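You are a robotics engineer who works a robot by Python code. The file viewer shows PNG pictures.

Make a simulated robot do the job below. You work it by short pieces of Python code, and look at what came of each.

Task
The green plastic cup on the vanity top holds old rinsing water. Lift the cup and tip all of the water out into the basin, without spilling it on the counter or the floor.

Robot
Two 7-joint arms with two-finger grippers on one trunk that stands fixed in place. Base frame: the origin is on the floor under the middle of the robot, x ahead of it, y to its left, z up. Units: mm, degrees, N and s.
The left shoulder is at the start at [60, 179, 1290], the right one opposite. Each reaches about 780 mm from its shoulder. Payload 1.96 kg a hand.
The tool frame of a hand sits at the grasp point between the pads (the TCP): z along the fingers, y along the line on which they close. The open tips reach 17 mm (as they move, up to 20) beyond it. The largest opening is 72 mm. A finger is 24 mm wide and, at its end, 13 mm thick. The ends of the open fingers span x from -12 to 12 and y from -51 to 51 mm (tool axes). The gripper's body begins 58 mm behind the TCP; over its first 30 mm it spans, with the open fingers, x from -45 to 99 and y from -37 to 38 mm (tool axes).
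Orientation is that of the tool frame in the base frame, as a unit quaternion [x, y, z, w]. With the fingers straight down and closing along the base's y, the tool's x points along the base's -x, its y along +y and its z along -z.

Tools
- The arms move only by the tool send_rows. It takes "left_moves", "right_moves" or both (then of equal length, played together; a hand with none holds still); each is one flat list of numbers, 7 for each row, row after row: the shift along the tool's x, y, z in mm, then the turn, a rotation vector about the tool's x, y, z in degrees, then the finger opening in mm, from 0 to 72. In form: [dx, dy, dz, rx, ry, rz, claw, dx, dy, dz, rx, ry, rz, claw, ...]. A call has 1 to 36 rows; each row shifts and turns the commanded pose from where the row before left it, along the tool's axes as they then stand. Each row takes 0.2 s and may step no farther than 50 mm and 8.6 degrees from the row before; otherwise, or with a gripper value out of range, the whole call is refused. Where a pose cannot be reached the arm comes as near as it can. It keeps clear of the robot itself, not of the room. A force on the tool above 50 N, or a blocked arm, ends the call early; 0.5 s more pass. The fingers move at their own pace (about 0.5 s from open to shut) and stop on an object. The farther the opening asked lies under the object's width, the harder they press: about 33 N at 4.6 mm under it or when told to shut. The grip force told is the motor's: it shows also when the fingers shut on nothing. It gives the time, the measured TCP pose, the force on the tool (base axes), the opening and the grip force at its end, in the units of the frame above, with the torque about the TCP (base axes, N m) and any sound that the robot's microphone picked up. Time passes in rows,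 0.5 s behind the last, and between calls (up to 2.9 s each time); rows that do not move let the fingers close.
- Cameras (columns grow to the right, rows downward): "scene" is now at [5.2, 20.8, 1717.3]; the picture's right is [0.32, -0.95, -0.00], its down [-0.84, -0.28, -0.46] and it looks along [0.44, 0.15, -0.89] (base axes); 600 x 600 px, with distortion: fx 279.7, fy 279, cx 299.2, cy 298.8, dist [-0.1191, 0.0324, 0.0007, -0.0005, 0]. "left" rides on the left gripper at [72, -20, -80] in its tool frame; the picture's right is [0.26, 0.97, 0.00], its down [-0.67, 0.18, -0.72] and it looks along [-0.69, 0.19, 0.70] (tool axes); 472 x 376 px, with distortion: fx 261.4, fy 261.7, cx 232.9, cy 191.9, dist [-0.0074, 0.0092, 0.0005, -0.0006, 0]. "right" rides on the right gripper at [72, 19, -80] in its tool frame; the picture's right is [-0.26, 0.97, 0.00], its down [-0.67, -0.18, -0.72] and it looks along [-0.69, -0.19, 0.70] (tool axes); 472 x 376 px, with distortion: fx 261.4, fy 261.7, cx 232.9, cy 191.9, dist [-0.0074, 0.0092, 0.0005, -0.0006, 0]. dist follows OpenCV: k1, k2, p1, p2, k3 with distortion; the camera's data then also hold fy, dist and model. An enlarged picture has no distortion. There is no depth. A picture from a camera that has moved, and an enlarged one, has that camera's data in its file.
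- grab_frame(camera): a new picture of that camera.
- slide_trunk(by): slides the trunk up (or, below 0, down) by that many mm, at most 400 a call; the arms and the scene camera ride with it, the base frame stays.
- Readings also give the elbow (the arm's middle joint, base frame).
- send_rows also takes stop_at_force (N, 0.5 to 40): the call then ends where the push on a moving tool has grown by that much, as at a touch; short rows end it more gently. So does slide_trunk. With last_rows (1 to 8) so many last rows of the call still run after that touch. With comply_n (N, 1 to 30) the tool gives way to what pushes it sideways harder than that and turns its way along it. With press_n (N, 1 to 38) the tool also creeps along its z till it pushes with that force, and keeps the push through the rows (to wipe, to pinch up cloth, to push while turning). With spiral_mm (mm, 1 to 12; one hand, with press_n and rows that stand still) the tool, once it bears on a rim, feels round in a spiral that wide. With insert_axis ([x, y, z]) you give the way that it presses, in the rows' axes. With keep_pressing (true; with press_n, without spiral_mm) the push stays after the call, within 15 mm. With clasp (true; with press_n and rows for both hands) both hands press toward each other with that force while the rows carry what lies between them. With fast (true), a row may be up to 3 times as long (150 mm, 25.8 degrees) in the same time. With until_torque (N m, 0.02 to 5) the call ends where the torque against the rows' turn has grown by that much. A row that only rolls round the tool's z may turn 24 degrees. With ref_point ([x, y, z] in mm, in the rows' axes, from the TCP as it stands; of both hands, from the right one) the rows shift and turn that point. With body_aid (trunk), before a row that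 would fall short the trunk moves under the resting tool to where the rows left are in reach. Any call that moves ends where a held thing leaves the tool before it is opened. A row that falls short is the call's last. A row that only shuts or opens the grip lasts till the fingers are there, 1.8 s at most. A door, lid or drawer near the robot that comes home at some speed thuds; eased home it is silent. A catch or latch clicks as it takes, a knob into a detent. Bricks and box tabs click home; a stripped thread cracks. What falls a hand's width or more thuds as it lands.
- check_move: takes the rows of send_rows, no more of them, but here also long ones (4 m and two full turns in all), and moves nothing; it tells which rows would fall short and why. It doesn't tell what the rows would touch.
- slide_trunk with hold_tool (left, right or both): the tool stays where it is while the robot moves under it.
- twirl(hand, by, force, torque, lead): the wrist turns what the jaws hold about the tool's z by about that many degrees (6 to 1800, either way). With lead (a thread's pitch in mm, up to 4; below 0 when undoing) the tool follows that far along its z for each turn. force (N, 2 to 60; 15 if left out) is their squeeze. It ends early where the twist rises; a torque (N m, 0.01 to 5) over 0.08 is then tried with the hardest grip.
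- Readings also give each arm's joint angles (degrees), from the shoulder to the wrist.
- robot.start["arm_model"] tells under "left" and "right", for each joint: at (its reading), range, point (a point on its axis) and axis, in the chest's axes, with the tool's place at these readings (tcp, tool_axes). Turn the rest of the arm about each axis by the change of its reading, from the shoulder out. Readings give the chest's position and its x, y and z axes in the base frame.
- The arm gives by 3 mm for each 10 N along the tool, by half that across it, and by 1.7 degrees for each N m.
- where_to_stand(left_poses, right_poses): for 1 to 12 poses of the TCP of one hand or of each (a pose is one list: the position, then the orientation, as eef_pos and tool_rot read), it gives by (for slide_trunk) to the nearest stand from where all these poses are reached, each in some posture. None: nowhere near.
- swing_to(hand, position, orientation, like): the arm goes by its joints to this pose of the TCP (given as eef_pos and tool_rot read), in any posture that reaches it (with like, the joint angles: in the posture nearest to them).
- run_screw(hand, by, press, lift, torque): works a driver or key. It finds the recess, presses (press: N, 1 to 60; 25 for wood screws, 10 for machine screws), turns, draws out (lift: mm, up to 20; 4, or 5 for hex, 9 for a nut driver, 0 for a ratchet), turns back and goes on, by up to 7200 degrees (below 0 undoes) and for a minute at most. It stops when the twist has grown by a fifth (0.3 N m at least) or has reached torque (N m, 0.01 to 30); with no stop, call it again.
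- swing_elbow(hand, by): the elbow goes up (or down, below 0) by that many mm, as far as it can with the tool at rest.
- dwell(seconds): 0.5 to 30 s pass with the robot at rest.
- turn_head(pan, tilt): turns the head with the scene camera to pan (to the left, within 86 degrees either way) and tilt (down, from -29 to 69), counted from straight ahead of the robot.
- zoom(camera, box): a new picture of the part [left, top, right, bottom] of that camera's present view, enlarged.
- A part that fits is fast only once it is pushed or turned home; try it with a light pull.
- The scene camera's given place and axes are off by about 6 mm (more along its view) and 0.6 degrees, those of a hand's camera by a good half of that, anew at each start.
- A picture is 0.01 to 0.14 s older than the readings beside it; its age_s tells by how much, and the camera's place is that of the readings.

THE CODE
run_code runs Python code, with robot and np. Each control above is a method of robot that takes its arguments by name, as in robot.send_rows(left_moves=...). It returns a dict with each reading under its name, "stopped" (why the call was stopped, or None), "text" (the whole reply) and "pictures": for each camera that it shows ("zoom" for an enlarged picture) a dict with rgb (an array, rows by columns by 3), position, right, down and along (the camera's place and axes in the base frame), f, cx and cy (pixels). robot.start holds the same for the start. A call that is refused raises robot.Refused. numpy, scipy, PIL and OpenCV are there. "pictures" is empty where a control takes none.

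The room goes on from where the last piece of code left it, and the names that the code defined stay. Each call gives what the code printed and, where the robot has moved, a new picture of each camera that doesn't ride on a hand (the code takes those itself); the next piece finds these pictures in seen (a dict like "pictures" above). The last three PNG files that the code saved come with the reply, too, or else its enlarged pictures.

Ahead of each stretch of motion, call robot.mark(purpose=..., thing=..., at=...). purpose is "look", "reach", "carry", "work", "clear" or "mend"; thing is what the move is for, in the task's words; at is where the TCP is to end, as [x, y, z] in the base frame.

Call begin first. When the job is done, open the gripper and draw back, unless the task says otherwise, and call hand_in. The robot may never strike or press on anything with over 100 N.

Request:
begin()

```text
The code runs in /workdir/runs/start0.
time: 0.0
left_eef_pos: [393.7, 81.1, 1148.5]
left_tool_rot: [0.0, 1.0, -0.001, -0.001]
left_contact_force: [0.4, 0.0, 0.5]
left_wrist_torque: [0.02, 0.02, -0.04]
left_opening: 72.1
left_grasp_force: 0.1
left_joint angles: [-14.9, 15.5, 1.3, 121.0, -0.4, 43.5, 16.3]
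left_elbow: [161.8, 149.6, 1540.4]
right_eef_pos: [334.2, -224.4, 1223.2]
right_tool_rot: [0.0, 1.0, 0.001, 0.001]
right_contact_force: [0.2, 1.3, 0.9]
right_wrist_torque: [0.0, 0.01, 0.02]
right_opening: 72.0
right_grasp_force: 0.0
right_joint angles: [8.8, -7.4, -0.8, 132.4, -0.1, 55.0, -9.5]
right_elbow: [56.9, -180.9, 1565.0]
trunk travel left (down, up): [-835.0, 155.0]
chest position: [1.1, -1.0, 1290.6]
chest axes: [[1.0, -0.0004, -0.0011], [0.0004, 1.0, 0.0003], [0.0011, -0.0003, 1.0]]
head pan, tilt: [18.7, 62.3]
at 0 s; pictures: scene
```

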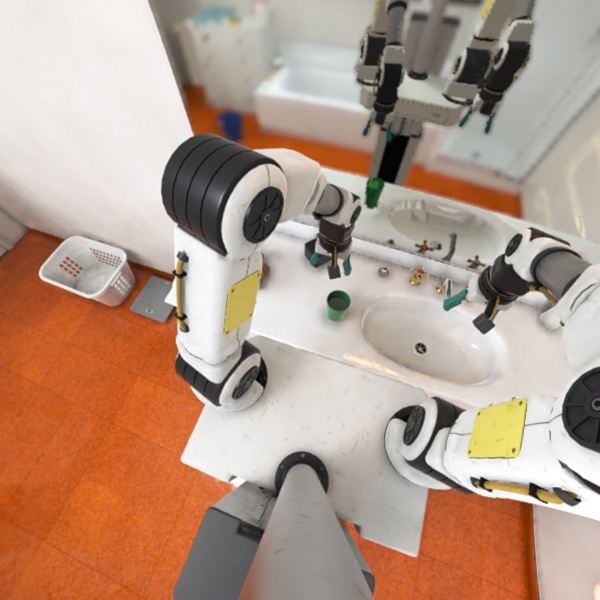

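```python
from PIL import Image
import json
def save(p,name,scale=1):
    im=Image.fromarray(p['rgb'])
    if scale!=1: im=im.resize((int(im.width*scale),int(im.height*scale)),Image.LANCZOS)
    im.save(name)
def info(p): return {k:(np.round(v,4).tolist() if isinstance(v,(np.ndarray,list,float)) else v) for k,v in p.items() if k!='rgb'}
print(robot.start.keys())
S0=robot.start['pictures']['scene']; print(info(S0))
z1=robot.zoom(camera='scene',box=[280,200,540,460])['pictures']['zoom']; print(info(z1), z1['rgb'].shape)
save(z1,'z1.png',1.5)
L0=robot.grab_frame(camera='left')['pictures']['left']; R0=robot.grab_frame(camera='right')['pictures']['right']
save(L0,'l0.png',2); save(R0,'r0.png',2)
print(info(L0));print(info(R0))
print(robot.start['arm_model'])
```

```text
dict_keys(['stopped', 'text', 'time', 'left_eef_pos', 'left_tool_rot', 'left_contact_force', 'left_wrist_torque', 'left_opening', 'left_grasp_force', 'left_joint angles', 'left_elbow', 'right_eef_pos', 'right_tool_rot', 'right_contact_force', 'right_wrist_torque', 'right_opening', 'right_grasp_force', 'right_joint angles', 'right_elbow', 'trunk travel left (down, up)', 'chest position', 'chest axes', 'head pan, tilt', 'pictures', 'arm_model'])
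{'position': [5.2, 20.8, 1717.3], 'right': [0.3207, -0.9472, -0.0007], 'down': [-0.8388, -0.2836, -0.4647], 'along': [0.44, 0.1496, -0.8854], 'f': 279.7, 'cx': 299.2, 'cy': 298.8, 'fy': 279.0, 'dist': [-0.1191, 0.0324, 0.0007, -0.0005, 0.0], 'model': 'radial', 'age_s': 0.05}
{'position': [5.2, 20.8, 1717.3], 'right': [0.3207, -0.9472, -0.0007], 'down': [-0.8388, -0.2836, -0.4647], 'along': [0.44, 0.1496, -0.8854], 'f': 581.2, 'cx': 41.9, 'cy': 226.9, 'age_s': 0.05} (600, 600, 3)
{'position': [321.2, 64.3, 1228.4], 'right': [-0.2615, 0.9652, -0.0017], 'down': [0.674, 0.1838, 0.7154], 'along': [0.6908, 0.186, -0.6986], 'f': 261.4, 'cx': 232.9, 'cy': 191.9, 'fy': 261.7, 'dist': [-0.0074, 0.0092, 0.0005, -0.0006, 0.0], 'model': 'radial', 'age_s': 0.043}
{'position': [261.6, -206.3, 1301.9], 'right': [0.2622, 0.965, -0.0004], 'down': [0.6742, -0.1829, 0.7156], 'along': [0.6904, -0.1879, -0.6985], 'f': 261.4, 'cx': 232.9, 'cy': 191.9, 'fy': 261.7, 'dist': [-0.0074, 0.0092, 0.0005, -0.0006, 0.0], 'model': 'radial', 'age_s': 0.028}
{'left': {'at': [-14.88, 15.51, 1.25, 120.97, -0.39, 43.5, 16.29], 'range': [[-129.0, 129.0], [-18.0, 155.0], [-147.0, 147.0], [2.0, 147.0], [-164.0, 164.0], [-115.0, 55.0], [-172.0, 172.0]], 'point': [[58.6, 178.9, -99.6], [58.5, 179.0, 0.4], [79.4, 173.4, 78.5], [160.0, 151.2, 251.4], [250.3, 124.9, 202.6], [391.1, 83.3, 48.4], [391.2, 83.2, -21.6]], 'axis': [[-0.0011, 0.0003, 1.0], [0.2568, 0.9665, 0.0], [-0.2574, 0.0684, -0.9639], [0.2772, 0.9608, -0.0059], [-0.6613, 0.1952, 0.7243], [0.2819, 0.9595, -0.0012], [-0.0012, 0.0016, 1.0]], 'slides': [False, False, False, False, False, False, False], 'tcp': [391.4, 83.0, -139.6], 'tool_axes': [[-1.0, 0.0015, -0.0012], [0.0015, 1.0, -0.0016], [0.0012, -0.0016, -1.0]]}, 'right': {'at': [8.78, -7.44, -0.84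, 132.35, -0.12, 55.0, -9.51], 'range': [[-129.0, 129.0], [-18.0, 155.0], [-147.0, 147.0], [2.0, 147.0], [-164.0, 164.0], [-115.0, 55.0], [-172.0, 172.0]], 'point': [[58.6, -178.2, -99.5], [58.5, -178.1, 0.5], [48.1, -176.5, 80.8], [57.5, -178.4, 272.6], [158.0, -195.4, 243.8], [330.3, -224.4, 122.1], [330.5, -224.4, 52.1]], 'axis': [[0.0011, -0.0003, -1.0], [0.1527, 0.9883, -0.0002], [-0.129, 0.0201, 0.9914], [0.167, 0.9859, 0.0018], [0.8093, -0.1361, -0.5714], [0.1659, 0.9861, 0.0], [0.0025, -0.0004, -1.0]], 'slides': [False, False, False, False, False, False, False], 'tcp': [330.8, -224.5, -65.9], 'tool_axes': [[-1.0, 0.0007, -0.0025], [0.0007, 1.0, -0.0004], [0.0025, -0.0004, -1.0]]}}
at 0 s; pictures: z1.png, l0.png, r0.png
```

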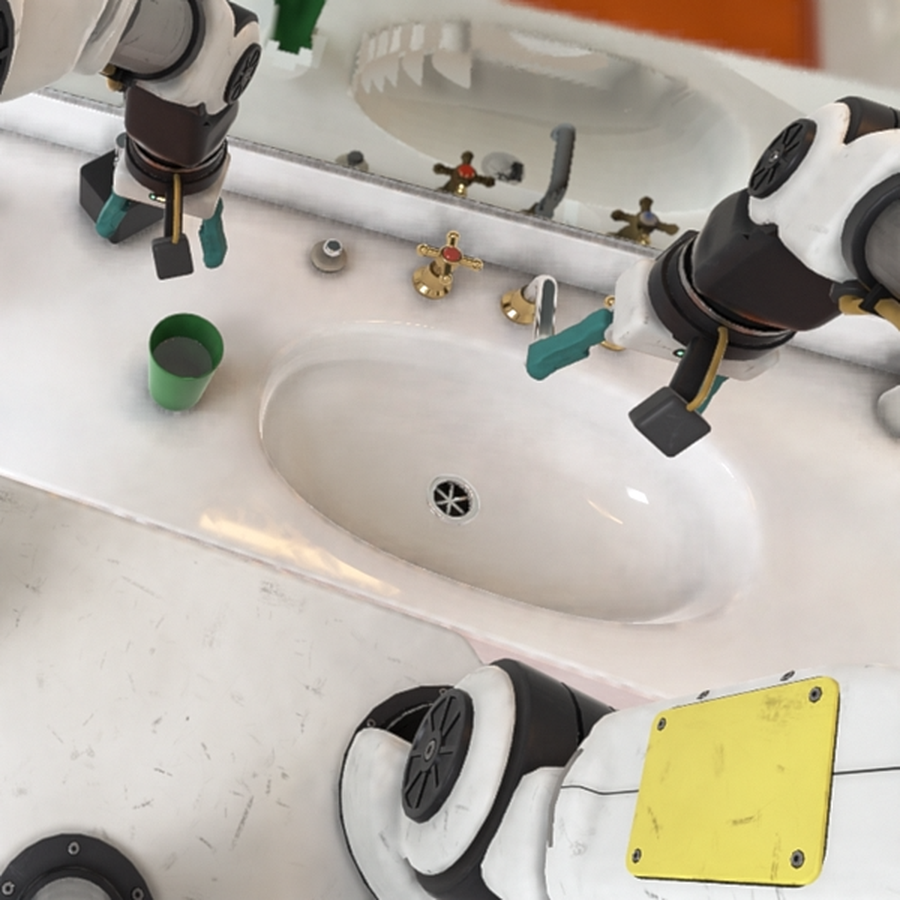

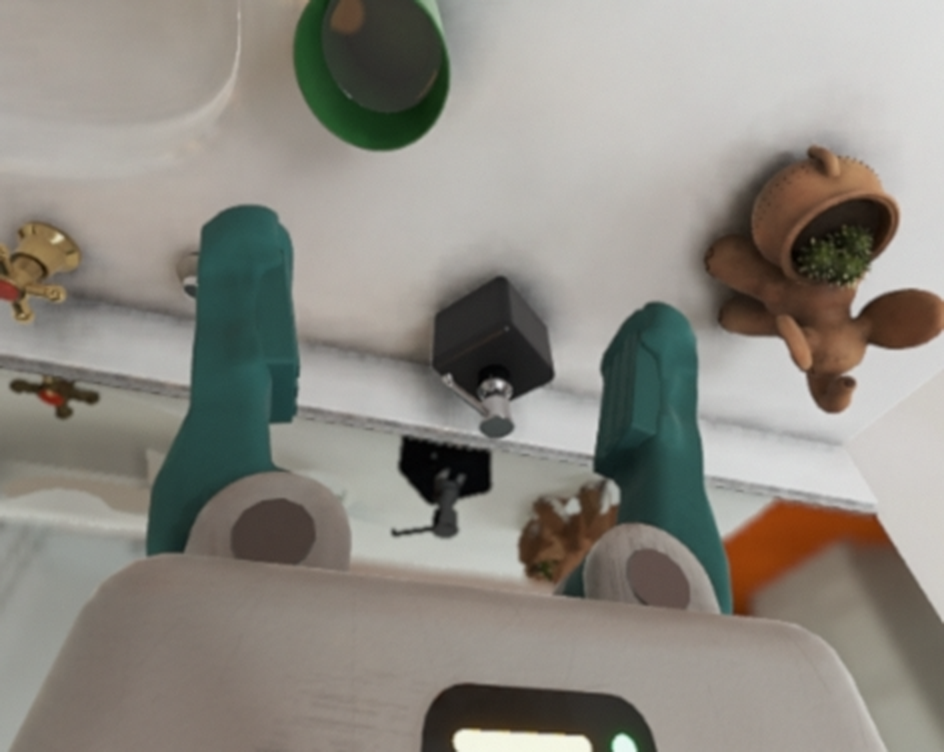

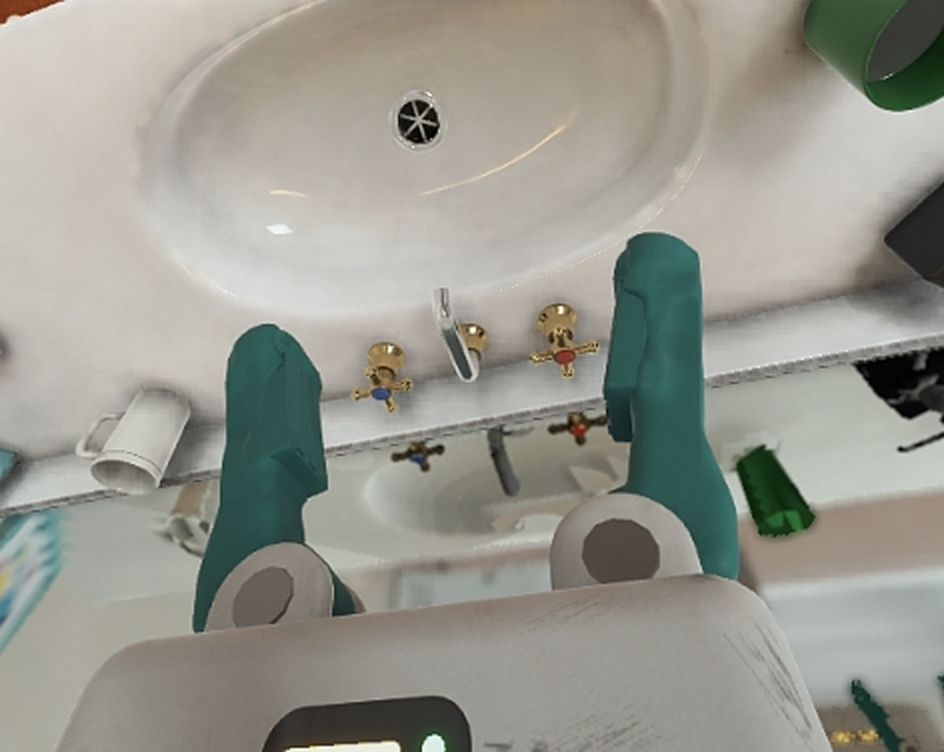

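```python
zc=robot.zoom(camera='scene',box=[305,275,369,339])['pictures']['zoom']; print(info(zc), zc['rgb'].shape)
zl=robot.zoom(camera='left',box=[130,0,250,96])['pictures']['zoom']; print(info(zl), zl['rgb'].shape)
zr=robot.zoom(camera='right',box=[382,0,472,72])['pictures']['zoom']; print(info(zr), zr['rgb'].shape)
save(zc,'zc.png',1.5);save(zl,'zl.png',1.5);save(zr,'zr.png',1.5)
```

```text
{'position': [5.2, 20.8, 1717.3], 'right': [0.3207, -0.9472, -0.0007], 'down': [-0.8388, -0.2836, -0.4647], 'along': [0.44, 0.1496, -0.8854], 'f': 2592.0, 'cx': -53.6, 'cy': 223.2, 'age_s': 0.05} (600, 600, 3)
{'position': [321.2, 64.3, 1228.4], 'right': [-0.2615, 0.9652, -0.0017], 'down': [0.674, 0.1838, 0.7154], 'along': [0.6908, 0.186, -0.6986], 'f': 1022.7, 'cx': 403.6, 'cy': 751.6, 'age_s': 0.043} (376, 472, 3)
{'position': [261.6, -206.3, 1301.9], 'right': [0.2622, 0.965, -0.0004], 'down': [0.6742, -0.1829, 0.7156], 'along': [0.6904, -0.1879, -0.6985], 'f': 1363.1, 'cx': -776.9, 'cy': 1001.0, 'age_s': 0.028} (376, 472, 3)
at 0 s; pictures: zc.png, zl.png, zr.png
```

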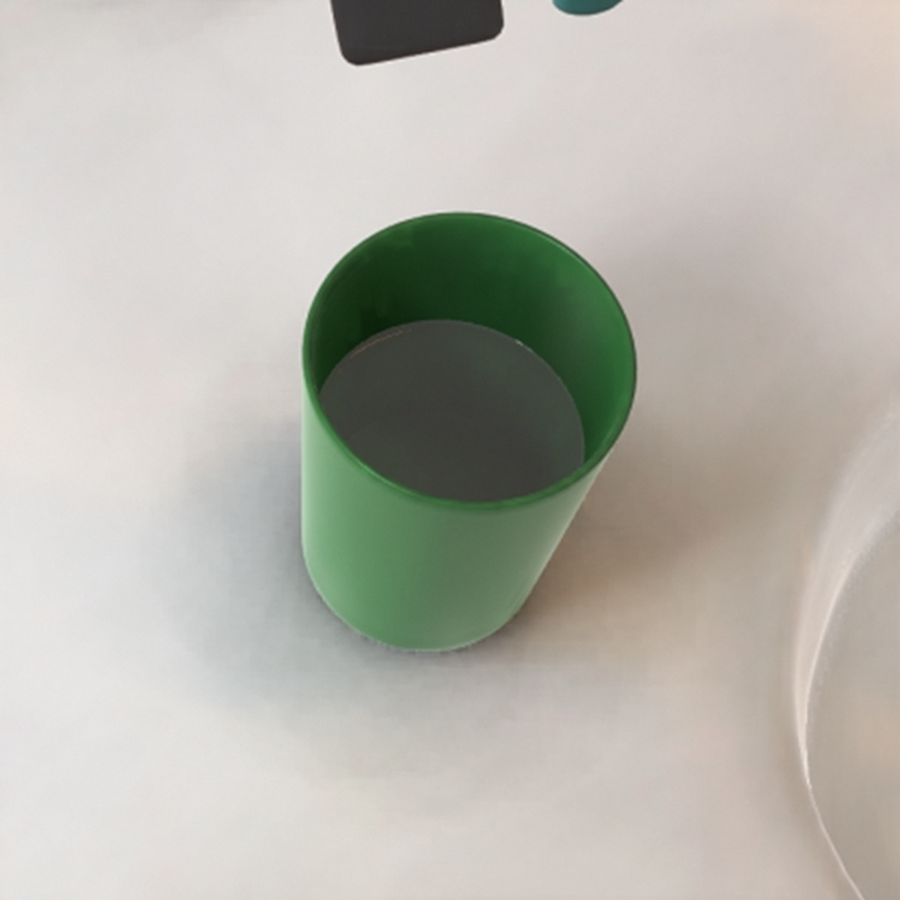

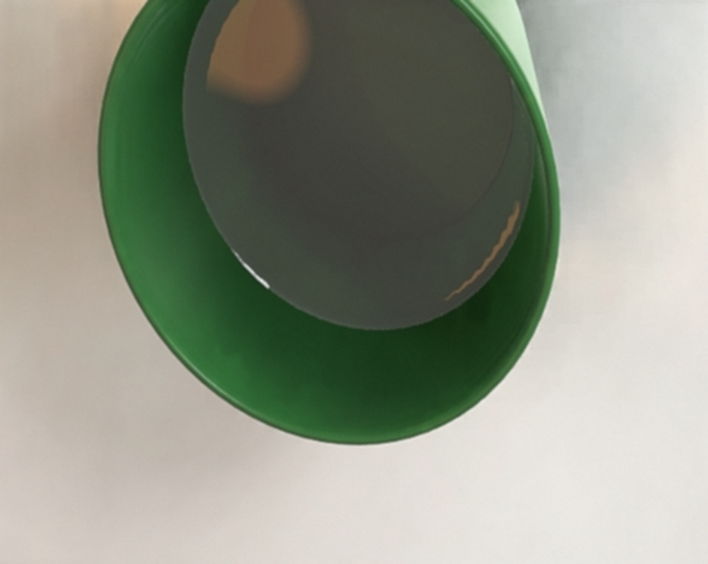

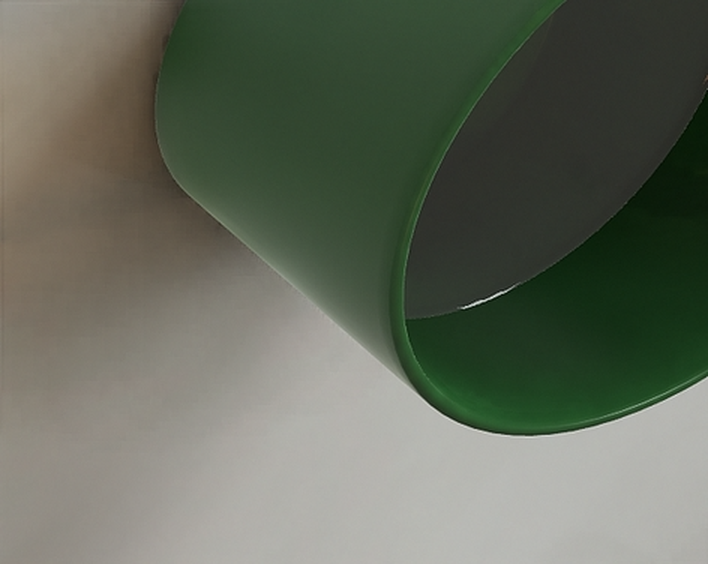

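```python
import cv2
from scipy.optimize import least_squares
from scipy.spatial.transform import Rotation as Rot, Slerp
def ray(p,u,v):
    f=p['f'];fy=p.get('fy',f)
    if 'dist' in p:
        K=np.array([[f,0,p['cx']],[0,fy,p['cy']],[0,0,1]])
        x,y=cv2.undistortPoints(np.array([[[u,v]]],float),K,np.array(p['dist']))[0,0]
    else: x,y=(u-p['cx'])/f,(v-p['cy'])/fy
    d=np.array(p['right'])*x+np.array(p['down'])*y+np.array(p['along'])
    return np.array(p['position'],float),d/np.linalg.norm(d)
def onz(p,u,v,z):
    o,d=ray(p,u,v); return o+d*(z-o[2])/d[2]
def proj(p,X):
    X=np.atleast_2d(X)-np.array(p['position'])
    c=np.stack([X@np.array(p['right']),X@np.array(p['down']),X@np.array(p['along'])],1)
    x,y=c[:,0]/c[:,2],c[:,1]/c[:,2]
    if 'dist' in p:
        k1,k2,p1,p2,k3=p['dist']; r2=x*x+y*y; k=1+k1*r2+k2*r2**2+k3*r2**3
        x,y=x*k+2*p1*x*y+p2*(r2+2*x*x),y*k+p1*(r2+2*y*y)+2*p2*x*y
    return np.stack([p['f']*x+p['cx'],p.get('fy',p['f'])*y+p['cy']],1)
def tri(obs):
    A=np.zeros((3,3));b=np.zeros(3);rs=[]
    for p,u,v in obs:
        o,d=ray(p,u,v);M=np.eye(3)-np.outer(d,d);A+=M;b+=M@o;rs.append((o,M))
    X=np.linalg.solve(A,b);return X,[round(float(np.linalg.norm(M@(X-o))),1) for o,M in rs]
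s=1.5
rim={'c':(zc,[(458,211),(530,225),(600,277),(636,370),(615,445),(560,493),(480,510),(400,493),(335,440),(303,355),(325,280),(385,228)]),
'l':(zl,[(147,0),(110,70),(98,160),(115,260),(170,352),(260,422),(360,445),(450,420),(520,345),(560,220),(545,120),(485,20)]),
'r':(zr,[(545,0),(470,85),(415,180),(391,290),(410,380),(460,422),(530,436),(620,418),(700,382)])}
def res(x,data):
    r=[]
    for k,(p,pts) in data.items():
        for u,v in pts:
            P=onz(p,u/s,v/s,x[2]); r.append(np.hypot(*(P[:2]-x[:2]))-x[3])
    return r
for keys in ['clr','cl','cr','lr']:
    f=least_squares(res,[400,40,950,35],args=({k:rim[k] for k in keys},));print(keys,f.x.round(1),np.round(np.std(f.fun),2))
base={'c':(zc,[(305,560),(325,605),(370,640),(425,651),(480,640),(520,610)]),'r':(zr,[(175,20),(160,70),(155,120),(165,165),(185,192)])}
f=least_squares(res,[400,40,850,30],args=(base,));print('base',f.x.round(1),np.round(np.std(f.fun),2))
wat={'c':(zc,[(322,390),(370,340),(445,320),(520,342),(570,395),(584,450)]),'l':(zl,[(205,10),(183,100),(200,190),(250,272),(320,320),(380,330),(450,310),(510,245),(533,170)]),'r':(zr,[(410,319),(490,298),(580,243),(660,160),(705,85)])}
f=least_squares(res,[400,40,900,30],args=(wat,));print('water',f.x.round(1),np.round(np.std(f.fun),2))
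print('drain',tri([(z1,452/s,497/s),(R0,418/2,121/2)]))
print('hot top',tri([(z1,452/s,254/s),(R0,565/2,356/2),(L0,5/2,290/2)]))
print('hot base',tri([(z1,433/s,283/s),(R0,557/2,320/2),(L0,48/2,249/2)]))
print('spout',tri([(z1,543/s,338/s),(R0,442/2,291/2)]))
```

```text
clr [411.2  36.5 950.9  36.9] 5.4
cl [398.9  38.3 982.2  34. ] 5.16
cr [413.3  32.2 953.9  36. ] 4.06
lr [408.1  39.8 944.1  38. ] 1.61
base [414.5  31.9 850.7  25.1] 1.78
water [411.9  36.2 906.   31.7] 5.42
drain (array([ 428.92651852, -298.75179049,  764.73440174]), [1.6, 1.6])
hot top (array([ 636.4199102 , -207.8647602 ,  911.26658356]), [8.4, 4.4, 5.8])
hot base (array([ 635.54462755, -208.55432707,  854.00926237]), [8.0, 4.0, 5.1])
spout (array([ 491.83576239, -281.5376448 ,  992.16260297]), [17.1, 17.1])
at 0 s; pictures: none, as the robot has not moved
```

```python
za=robot.zoom(camera='scene',box=[370,240,470,340])['pictures']['zoom']
zb=robot.zoom(camera='left',box=[0,85,120,181])['pictures']['zoom']
zd=robot.zoom(camera='right',box=[165,120,315,240])['pictures']['zoom']
save(za,'za.png',1.5);save(zb,'zb.png',2);save(zd,'zd.png',2)
```

```text
at 0 s; pictures: za.png, zb.png, zd.png
```

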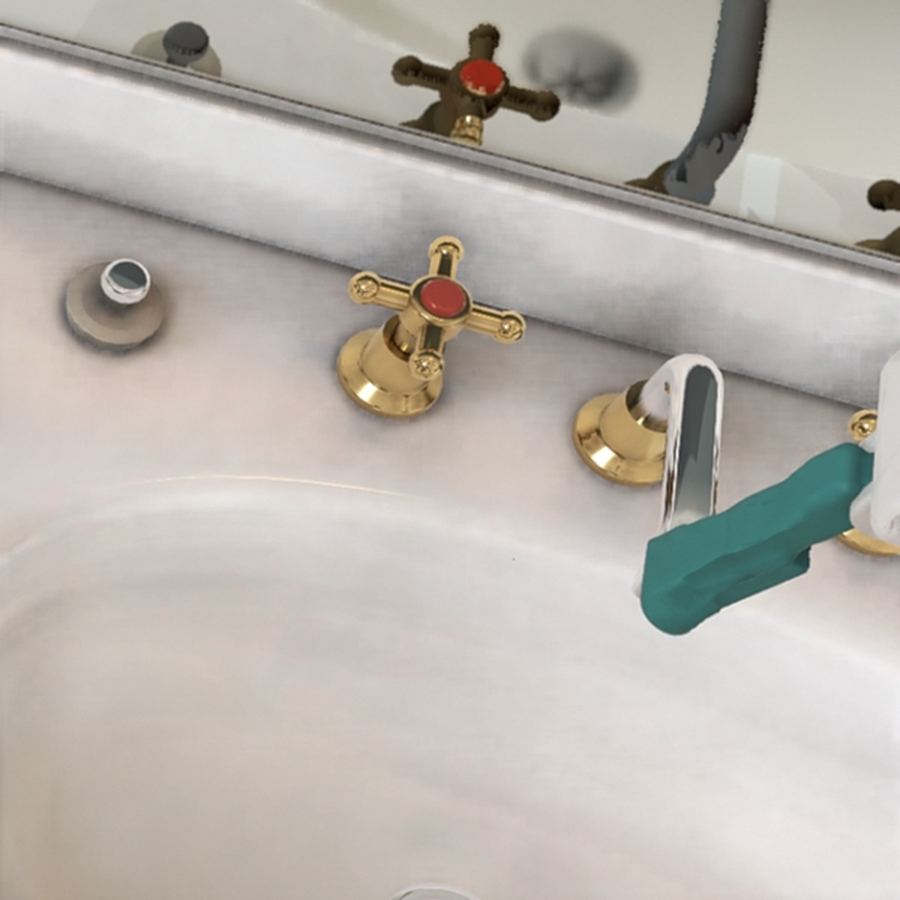

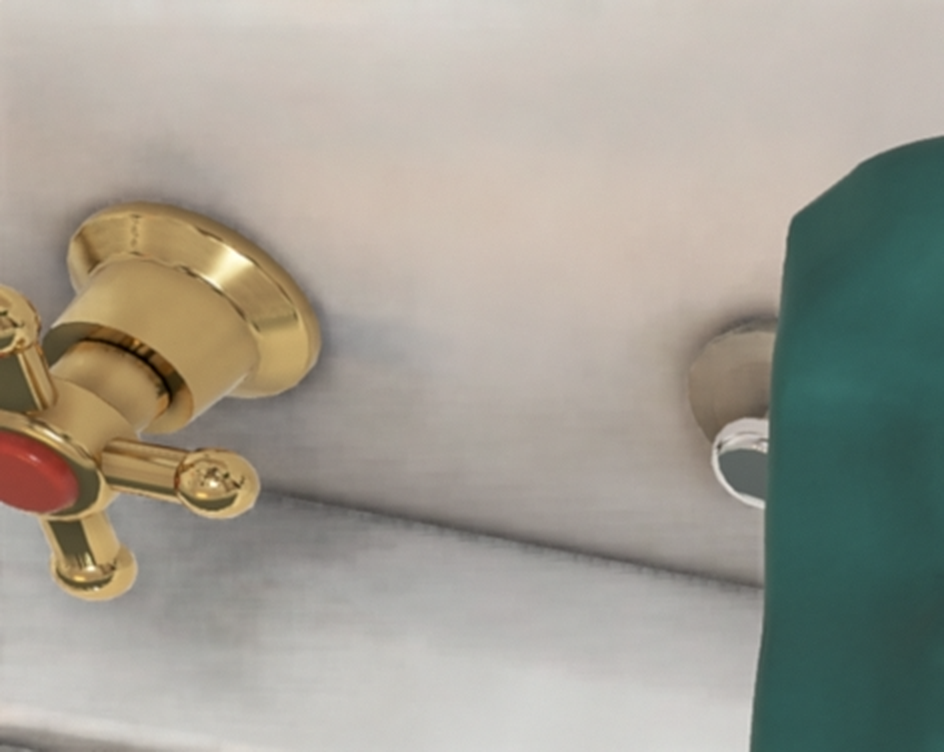

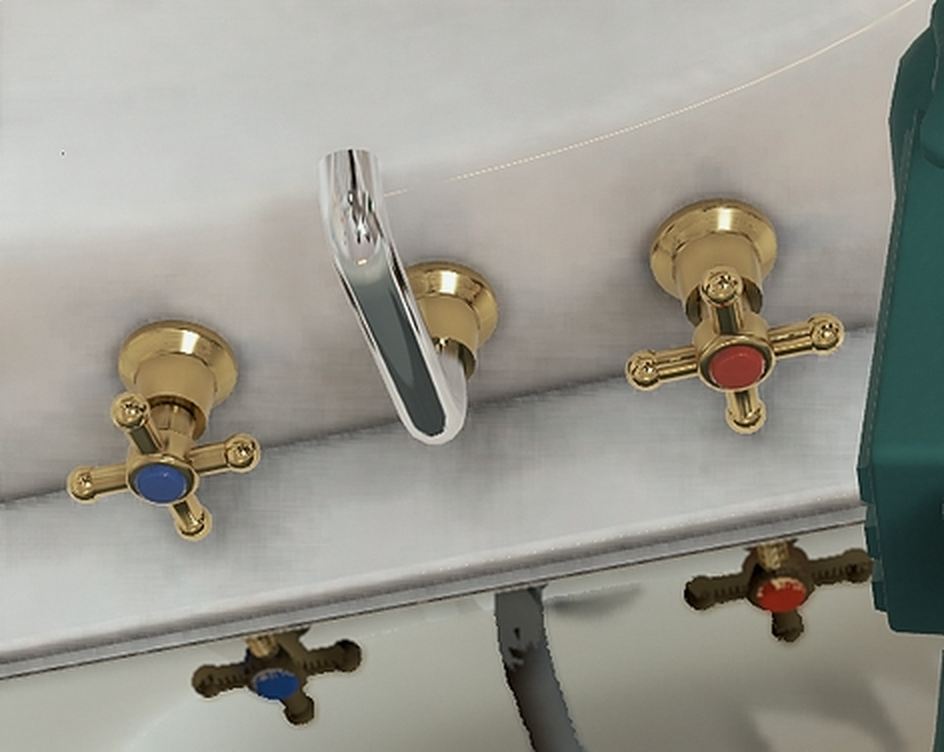

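```python
ze=robot.zoom(camera='scene',box=[350,280,520,450])['pictures']['zoom']
zf=robot.zoom(camera='right',box=[150,10,270,106])['pictures']['zoom']
zg=robot.zoom(camera='scene',box=[290,215,370,295])['pictures']['zoom']
save(ze,'ze.png',1.5);save(zf,'zf.png',2);save(zg,'zg.png',1.5)
```

```text
at 0 s; pictures: ze.png, zf.png, zg.png
```

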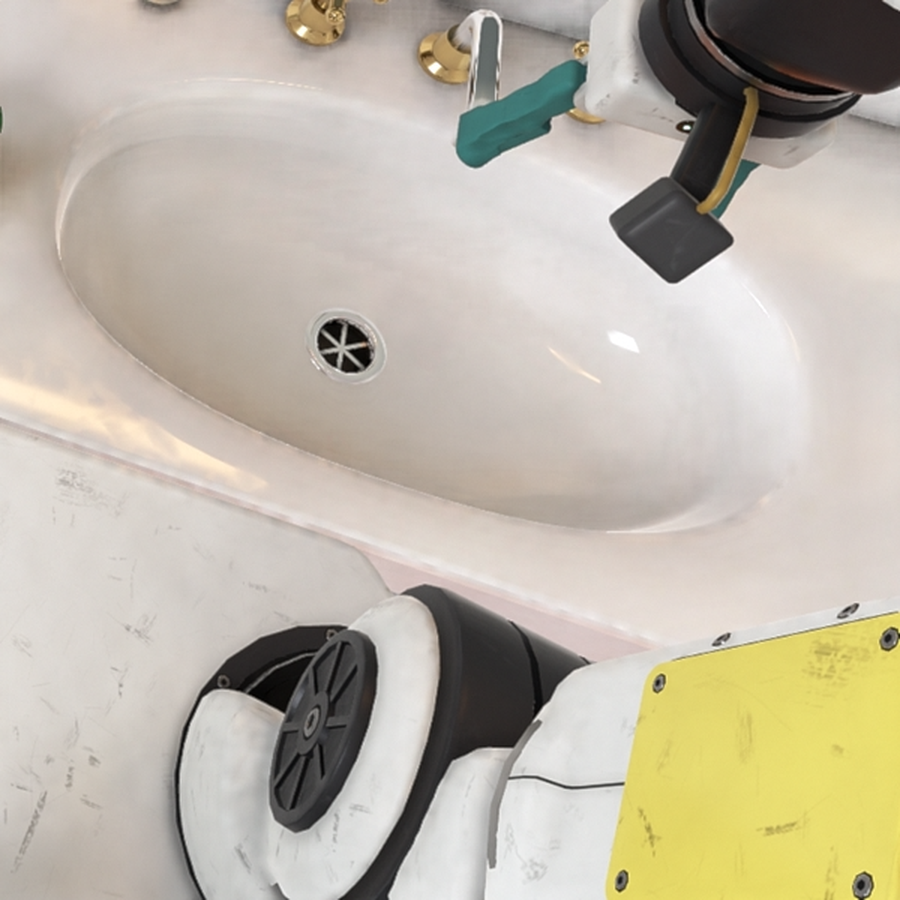

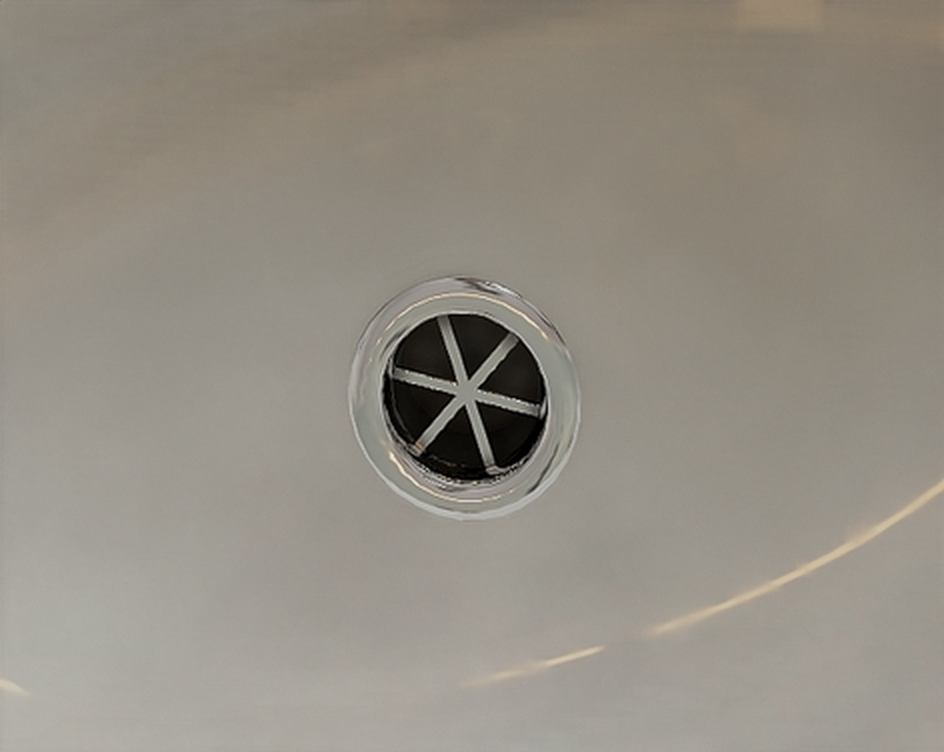

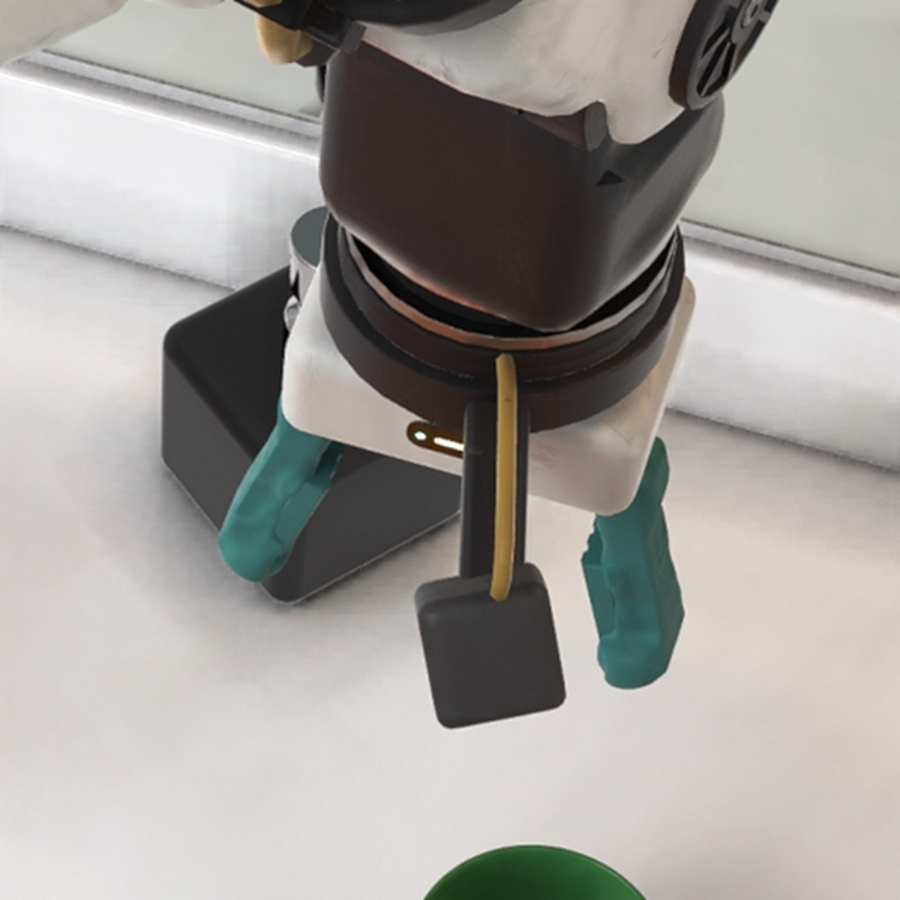

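```python
def adj(p,c):
    q=dict(p);Rm=Rot.from_rotvec(np.radians(c[3:6])).as_matrix()
    q['position']=np.array(p['position'])+c[:3]
    for k in('right','down','along'): q[k]=Rm@np.array(p[k])
    return q
pts={
'red':[('c',za,443/1.5,297/1.5),('l',zb,20/2,473/2),('r',zd,737/2,368/2)],
'bl':[('c',za,366/1.5,287/1.5),('l',zb,218/2,483/2),('r',zd,824/2,333/2)],
'bb':[('c',za,446/1.5,252/1.5),('l',zb,94/2,568/2),('r',zd,746/2,413/2)],
'br':[('c',za,509/1.5,327/1.5),('r',zd,646/2,370/2)],
'bf':[('c',za,426/1.5,365/1.5),('r',zd,721/2,287/2)],
'dr':[('c',ze,342/1.5,347/1.5),('r',zf,467/2,393/2)],
'soap':[('c',zg,287/1.5,603/1.5),('l',L0,500/2,277/2)],
}
X0=np.array([tri([o[1:] for o in v])[0] for v in pts.values()])
def unpack(x): return {'c':x[0:6],'l':x[6:12],'r':x[12:18]},x[18:26],x[26:].reshape(-1,3)
def BA(x):
    C,c,X=unpack(x);r=[]
    r+=list(C['c']/[5,5,6,.45,.45,.45])+list(C['l']/[2.5,2.5,2.5,.3,.3,.3])+list(C['r']/[2.5,2.5,2.5,.3,.3,.3])
    for Xi,v in zip(X,pts.values()):
        for k,p,u,w in v:
            o,d=ray(adj(p,C[k]),u,w); r+=list(np.cross(d,Xi-o)/0.7)
    for data,z,rad,sg in((rim,c[2],c[3],.6),(base,c[4],c[5],.8),(wat,c[6],c[7],.6)):
        for k,(p,pp) in data.items():
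            q=adj(p,C[k])
            for u,v in pp:
                P=onz(q,u/1.5,v/1.5,z); r.append((np.hypot(*(P[:2]-c[:2]))-rad)/sg)
    return np.array(r)
f=least_squares(BA,np.r_[np.zeros(18),[410,37,948,37,850,26,906,32],X0.ravel()])
C,c,X=unpack(f.x);print({k:v.round(2) for k,v in C.items()});print(c.round(1));print(X.round(1));print(np.std(f.fun))
cov=np.linalg.inv(f.jac.T@f.jac);print(np.sqrt(np.diag(cov))[18:26].round(1))
ZT=c[4]
q=adj(ze,C['c'])
print('basin');
for u,v in [(58,240),(75,165),(130,98),(240,78),(350,92),(750,285),(805,400),(770,495),(640,532),(500,512),(350,470),(200,400),(100,325)]: print(onz(q,u/1.5,v/1.5,ZT).round())
print('edge')
for u,v in [(0,418),(330,530),(660,645)]: print(onz(q,u/1.5,v/1.5,ZT).round())
q=adj(z1,C['c']);print(onz(q,0,472/1.5,ZT).round())
q=adj(L0,C['l'])
for n,u,v in [('soap',500,277),('pot',825,190),('corner',845,440),('pot l',710,255)]: print(n,onz(q,u/2,v/2,ZT).round())
# top-down map
q=adj(S0,C['c'])
xs=np.arange(800,0,-1.);ys=np.arange(700,-700,-1.)
G=np.stack(np.meshgrid(xs,ys,indexing='ij'),-1).reshape(-1,2);uv=proj(q,np.c_[G,np.full(len(G),ZT)]).reshape(len(xs),len(ys),2).astype(np.float32)
top=cv2.remap(S0['rgb'],uv[...,0],uv[...,1],cv2.INTER_CUBIC)
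for i in range(0,800,100): cv2.line(top,(0,i),(1400,i),(0,0,255),1);cv2.putText(top,str(800-i),(0,i+14),0,.5,(0,0,255))
for j in range(0,1400,100): cv2.line(top,(j,0),(j,800),(0,0,255),1);cv2.putText(top,str(700-j),(j,790),0,.5,(0,0,255))
Image.fromarray(top).save('top.png')
```

```text
{'c': array([-5.95, -0.23, -4.12,  0.1 ,  0.31,  0.64]), 'l': array([ 2.73, -1.22,  0.08, -0.14,  0.09,  0.03]), 'r': array([-1.24,  1.28,  0.63,  0.28,  0.31, -0.2 ])}
[407.   38.4 949.1  36.9 851.1  28.9 906.9  31.4]
[[ 627.8 -202.3  915.7]
 [ 628.4 -173.6  907.5]
 [ 656.4 -202.2  908.3]
 [ 625.9 -230.8  910.6]
 [ 598.4 -202.3  909. ]
 [ 437.5 -303.6  715.1]
 [ 563.5  157.1  848.5]]
0.4036988566387067
[2.4 2.2 3.7 0.4 4.9 0.7 4.3 0.4]
basin
[390. -60. 851.]
[451. -58. 851.]
[519. -84. 851.]
[ 563. -159.  851.]
[ 578. -238.  851.]
[ 515. -519.  851.]
[ 442. -554.  851.]
[ 369. -532.  851.]
[ 318. -454.  851.]
[ 301. -370.  851.]
[ 296. -276.  851.]
[ 310. -176.  851.]
[ 339. -102.  851.]
edge
[254. -53. 851.]
[ 254. -269.  851.]
[ 252. -468.  851.]
[254. 183. 851.]
soap [562. 157. 851.]
pot [425. 367. 851.]
corner [668. 609. 851.]
pot l [496. 317. 851.]
at 0 s; pictures: top.png
```

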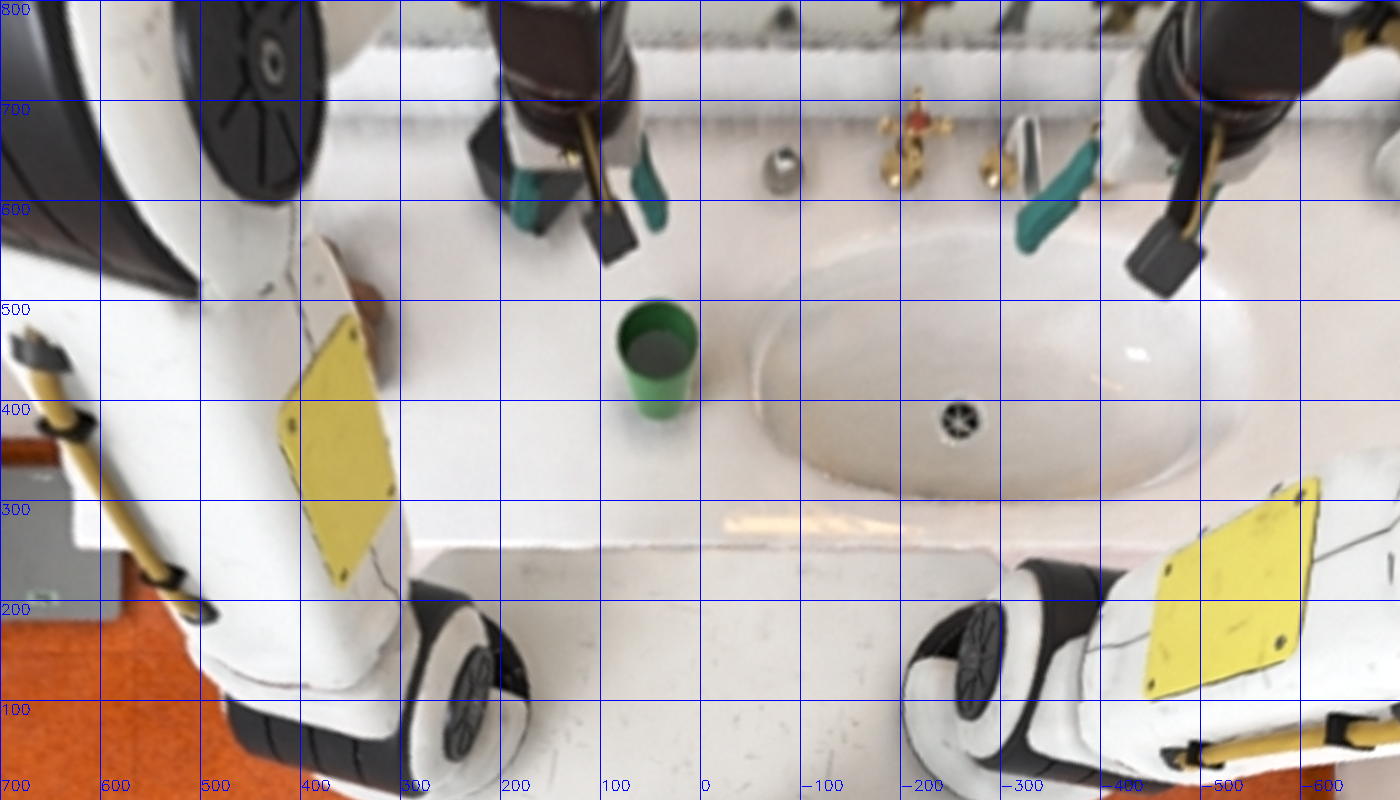

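```python
AM=robot.start['arm_model']['left'];CH=np.array(robot.start['chest position'])
def fk(qd,full=False):
    R=np.eye(3);t=np.zeros(3);P=[]
    for i in range(7):
        a=np.array(AM['axis'][i]);a=a/np.linalg.norm(a);p=np.array(AM['point'][i])
        P.append(R@p+t+CH)
        Ri=Rot.from_rotvec(a*np.radians(qd[i]-AM['at'][i])).as_matrix()
        t=R@(p-Ri@p)+t;R=R@Ri
    pos=R@np.array(AM['tcp'])+t+CH;Rt=R@np.array(AM['tool_axes']).T
    return (pos,Rt,P) if full else (pos,Rt)
rg=np.array(AM['range'])
def ik(pos,Rt,q0,w=0.02):
    def r(q):
        p,R=fk(q);return np.r_[p-pos,3*np.degrees(Rot.from_matrix(R@Rt.T).as_rotvec()),w*(q-q0)]
    f=least_squares(r,np.clip(q0,rg[:,0]+3.1,rg[:,1]-3.1),bounds=(rg[:,0]+3,rg[:,1]-3));return f.x,np.linalg.norm(f.fun[:6])
def Rtool(az,pitch,roll=0):
    a,p=np.radians([az,pitch])
    z=np.array([np.cos(a)*np.cos(p),np.sin(a)*np.cos(p),-np.sin(p)]);x=np.array([np.cos(a)*np.sin(p),np.sin(a)*np.sin(p),np.cos(p)])
    return np.stack([x,np.cross(z,x),z],1)@Rot.from_rotvec([0,0,np.radians(roll)]).as_matrix()
cup=np.array([407,38.4,851.])
for az in (0,-15,-30,-45,-60):
    Rt=Rtool(az,15);g=cup+[0,0,45]
    for name,p,R_,q7 in (('pre',g-80*Rt[:,2],Rt,150),('grasp',g,Rt,150),('pour',np.array([440,-170,945.]),Rtool(az,15,130),20)):
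        q,e=ik(p,R_,np.array([-15,80,0,100,0,-70,q7]));P=fk(q,True)[2]
        print(az,name,q.round(),round(e,2),'elbow',P[3].round(),'wrist',P[5].round())
```

```text
0 pre [ -13.   97.   20.  117.   17. -112.  169.] 2.85 elbow [ 314.  105. 1228.] wrist [150.  38. 968.]
0 grasp [-10.  95.  18. 106.  12. -99. 166.] 0.01 elbow [ 320.  122. 1233.] wrist [225.  38. 945.]
0 pour [-33.  93.  34.  77.  34. -86.  17.] 0.01 elbow [ 275.   17. 1247.] wrist [ 258. -170.  994.]
-15 pre [  -8.   95.   11.  121.   -5. -110.  166.] 0.01 elbow [ 322.  135. 1232.] wrist [157. 105. 965.]
-15 grasp [ -9.  93.  11. 109.  -3. -96. 168.] 0.01 elbow [ 323.  129. 1243.] wrist [232.  85. 945.]
-15 pour [-30.  88.  28.  87.  21. -80.  22.] 0.01 elbow [ 287.   30. 1268.] wrist [ 265. -123.  994.]
-30 pre [  -7.   92.   -1.  121.  -23. -106.  168.] 0.01 elbow [ 326.  146. 1245.] wrist [183. 168. 965.]
-30 grasp [ -7.  91.   4. 109. -21. -92. 169.] 0.01 elbow [ 326.  141. 1250.] wrist [250. 129. 945.]
-30 pour [-27.  85.  21.  93.   5. -73.  28.] 0.0 elbow [ 296.   43. 1283.] wrist [283. -79. 994.]
-45 pre [  -3.   90.   -9.  117.  -43. -101.  169.] 0.01 elbow [ 329.  167. 1257.] wrist [224. 221. 965.]
-45 grasp [ -2.  90.   1. 105. -41. -86. 169.] 0.01 elbow [ 329.  168. 1256.] wrist [279. 167. 945.]
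-45 pour [-25.  83.  16.  95. -14. -68.  35.] 0.0 elbow [ 303.   55. 1293.] wrist [312. -42. 994.]
-60 pre [ 11.  86.  -7. 108. -71. -86. 169.] 0.04 elbow [ 325.  235. 1276.] wrist [278. 263. 965.]
-60 grasp [ 12.  90.   6.  99. -68. -73. 169.] 0.06 elbow [ 325.  231. 1258.] wrist [316. 196. 945.]
-60 pour [-25.  82.   8.  92. -33. -65.  47.] 0.01 elbow [ 304.   58. 1297.] wrist [349. -13. 994.]
at 0 s; pictures: none, as the robot has not moved
```

```python
def rows_from(p0,R0,poses,claws):
    out=[];p,R=np.array(p0,float),R0
    for i,(p1,R1) in enumerate(poses):
        cl=claws if np.isscalar(claws) else claws[i]
        out+=list(R.T@(p1-p))+list(np.degrees(Rot.from_matrix(R.T@R1).as_rotvec()))+[cl];p,R=p1,R1
    return [float(v) for v in out]
def ease(n,a=0.2):
    t=(np.arange(n)+.5)/n;v=np.minimum(1,np.minimum(t,1-t)/a);return np.cumsum(v)/v.sum()
def mx(rows):
    r=np.array(rows).reshape(-1,7);return len(r),np.linalg.norm(r[:,:3],axis=1).max().round(1),np.linalg.norm(r[:,3:6],axis=1).max().round(2)
def pose(r): return np.array(r['left_eef_pos'],float),Rot.from_quat(r['left_tool_rot']).as_matrix()
p0,R0m=pose(robot.start)
AZ,PI=-25,16
Rg=Rtool(AZ,PI);g=cup+[0,0,45];pre=g-75*Rg[:,2]
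print(Rtool(AZ,90,180+AZ).round(2))
ctrl=np.array([pre[0]-12,pre[1]+6,1020])
poses=[((1-t)**2*p0+2*t*(1-t)*ctrl+t*t*pre,Rtool(AZ,90+(PI-90)*t,(180+AZ)*(1-t))) for t in ease(26,.17)]
rows1=rows_from(p0,R0m,poses,72);print(mx(rows1))
ext=poses+[(g,Rg),(g+[0,0,50],Rg),(np.array([445,-170,945.]),Rg),(np.array([445,-170,945.]),Rtool(AZ,PI,65)),(np.array([445,-170,945.]),Rtool(AZ,PI,130))]
print(robot.check_move(left_moves=rows_from(p0,R0m,ext,72))['text'])
q=np.array(AM['at'])
for p,R in poses[1::2]:
    q,e=ik(p,R,q);print(p.round(),q.round(),round(e,2),fk(q,True)[2][5].round())
```

```text
[[-1. -0.  0.]
 [-0.  1. -0.]
 [-0. -0. -1.]]
(26, np.float64(12.7), np.float64(7.94))
left hand would fall short: row 11, 12, 13, 14, 15, 16, 17, 18 (row 11: joint 4 at its end (1 is at the shoulder); short by 9.0 mm and 6.0 degrees; another posture of the arm reaches the last pose; with body_aid the robot looks for a place from which the rows are in reach)
[ 391.   81. 1143.] [-15.  16.   1. 123.   0.  40.  19.] 0.0 [ 386.   83. 1331.]
[ 384.   80. 1127.] [-17.  15.  -0. 128.   2.  31.  28.] 0.0 [ 365.   89. 1314.]
[ 373.   79. 1104.] [-18.  15.  -1. 136.   8.  17.  36.] 0.0 [ 335.   97. 1287.]
[ 365.   78. 1081.] [ -7.  18.   9. 142.  15.   1.  42.] 0.02 [ 307.  105. 1258.]
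[ 357.   77. 1059.] [  5.  25.  21. 144.  15. -12.  53.] 7.64 [ 291.  110. 1228.]
[ 351.   75. 1037.] [ 18.  37.  31. 144.  15. -26.  58.] 18.33 [ 280.  114. 1193.]
[ 346.   74. 1016.] [ 31.  55.  38. 144.   8. -44.  61.] 21.66 [ 259.  122. 1152.]
[343.  73. 995.] [ 41.  72.  36. 144.  -8. -59.  68.] 13.21 [ 227.  131. 1112.]
[341.  72. 974.] [ 47.  83.  32. 143. -21. -65.  77.] 0.01 [ 203.  136. 1084.]
[340.  71. 954.] [ 52.  93.  28. 137. -36. -67.  90.] 0.01 [ 191.  140. 1045.]
[340.  70. 934.] [ 56. 102.  24. 130. -49. -67. 106.] 0.01 [ 182.  143. 1005.]
[341.  69. 921.] [ 57. 106.  22. 124. -57. -68. 118.] 0.0 [179. 145. 978.]
[342.  69. 917.] [ 58. 108.  22. 122. -60. -68. 123.] 0.0 [178. 145. 969.]
at 0 s; pictures: scene
```

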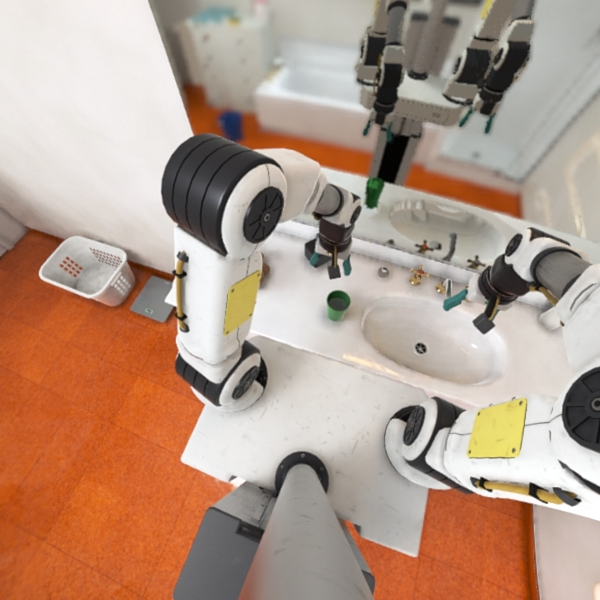

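```python
gp=[[x,y,z] for x in(-12,0,12) for y in(-51,-36,36,51) for z in (20,0,-25,-50)]+[[x,y,z] for x in(-45,0,50,99) for y in(-38,0,38) for z in(-58,-88)]
gp=np.array(gp,float)
def clear(p,R):
    W=p+gp@R.T;h=W[:,2]-cup[2];r=np.hypot(*(W[:,:2]-cup[:2]).T)-(29+8*np.clip(h,0,98)/98)
    return np.hypot(np.maximum(r,0),np.maximum(h-98,0)).min()
def mk(P1,P2,AZ,PI,pre,n=28,e=1.0):
    return [((1-t)**3*p0+3*t*(1-t)**2*P1+3*t*t*(1-t)*P2+t**3*pre,Rtool(AZ,90+(PI-90)*t**e,(180+AZ)*(1-t))) for t in ease(n,.17)]
for AZ in(-25,-35):
  Rg=Rtool(AZ,PI);pre=g-75*Rg[:,2]
  for P1,P2,e in [([420,70,1030],[355,66,975],1.0),([410,70,1010],[345,68,965],1.2),([410,70,1000],[350,68,960],1.3)]:
    poses=mk(np.array(P1),np.array(P2),AZ,PI,pre,e=e)
    d=[np.linalg.norm(p-188*R[:,2]-[60,179,1290]) for p,R in poses]
    print(AZ,P1,P2,e,'wrist d',round(min(d)),'clear',round(min(clear(p,R) for p,R in poses)),mx(rows_from(p0,R0m,poses,72)))
    ext=poses+[(g,Rg),(g+[0,0,50],Rg),(np.array([455,-170,945.]),Rg),(np.array([455,-170,945.]),Rtool(AZ,PI,65)),(np.array([455,-170,945.]),Rtool(AZ,PI,130))]
    r=robot.check_move(left_moves=rows_from(p0,R0m,ext,72));print(r['text'])
print(r.keys())
```

```text
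-25 [420, 70, 1030] [355, 66, 975] 1.0 wrist d 261 clear 12 (28, np.float64(13.3), np.float64(7.39))
every row is in reach
-25 [410, 70, 1010] [345, 68, 965] 1.2 wrist d 264 clear 11 (28, np.float64(14.9), np.float64(7.63))
every row is in reach
-25 [410, 70, 1000] [350, 68, 960] 1.3 wrist d 270 clear 8 (28, np.float64(15.8), np.float64(7.75))
every row is in reach
-35 [420, 70, 1030] [355, 66, 975] 1.0 wrist d 267 clear 11 (28, np.float64(13.3), np.float64(7.0))
every row is in reach
-35 [410, 70, 1010] [345, 68, 965] 1.2 wrist d 270 clear 9 (28, np.float64(14.9), np.float64(7.26))
every row is in reach
-35 [410, 70, 1000] [350, 68, 960] 1.3 wrist d 276 clear 6 (28, np.float64(15.8), np.float64(7.39))
every row is in reach
dict_keys(['stopped', 'text', 'every row is in reach', 'pictures'])
at 0 s; pictures: scene
```

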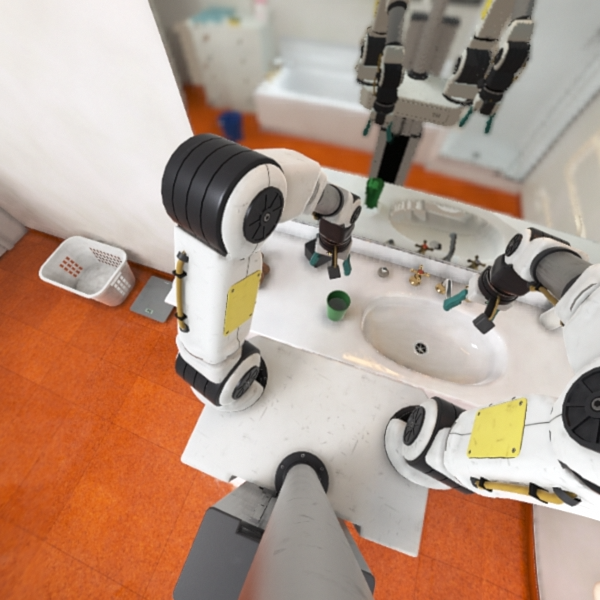

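```python
from scipy.optimize import minimize
AZ=-25;Rg=Rtool(AZ,PI);pre=g-82*Rg[:,2]
def ev(x):
    poses=mk(x[:3],x[3:6],AZ,PI,pre,e=x[6]/100)
    d=min(np.linalg.norm(p-188*R[:,2]-[60,179,1290]) for p,R in poses);cl=min(clear(p,R) for p,R in poses)
    P=np.array([p0]+[p for p,R in poses]);L=np.sum(np.diff(P,axis=0)**2)
    return d,cl,L,poses
def cost(x):
    d,cl,L,_=ev(x);return L/10+3*max(0,262-d)**2+3*max(0,28-cl)**2+0.02*(x[6]-100)**2
o=minimize(cost,[410,70,1010,335,68,975,115],method='Powell');print(o.x.round(),ev(o.x)[:3])
poses=ev(o.x)[3];rows1=rows_from(p0,R0m,poses,72);print(mx(rows1))
for p,R in poses[1::2]: print(p.round(),round(clear(p,R)))
ext=poses+[(g,Rg),(g+[0,0,50],Rg),(np.array([455,-170,945.]),Rg),(np.array([455,-170,945.]),Rtool(AZ,PI,65)),(np.array([455,-170,945.]),Rtool(AZ,PI,130))]
print(robot.check_move(left_moves=rows_from(p0,R0m,ext,72))['text'])
```

```text
[ 416.   82. 1013.  350.  116.  957.  107.] (np.float64(261.5717904280988), np.float64(27.489418898211454), np.float64(2627.0146264880054))
(28, np.float64(14.9), np.float64(7.47))
[ 395.   81. 1141.] 172
[ 397.   82. 1120.] 152
[ 398.   83. 1091.] 123
[ 396.   86. 1063.] 93
[ 392.   89. 1039.] 67
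[ 386.   91. 1017.] 46
[378.  93. 997.] 33
[370.  94. 980.] 28
[361.  94. 964.] 27
[353.  92. 951.] 28
[345.  87. 938.] 29
[339.  80. 927.] 30
[336.  74. 921.] 31
[336.  72. 919.] 32
every row is in reach
at 0 s; pictures: scene
```

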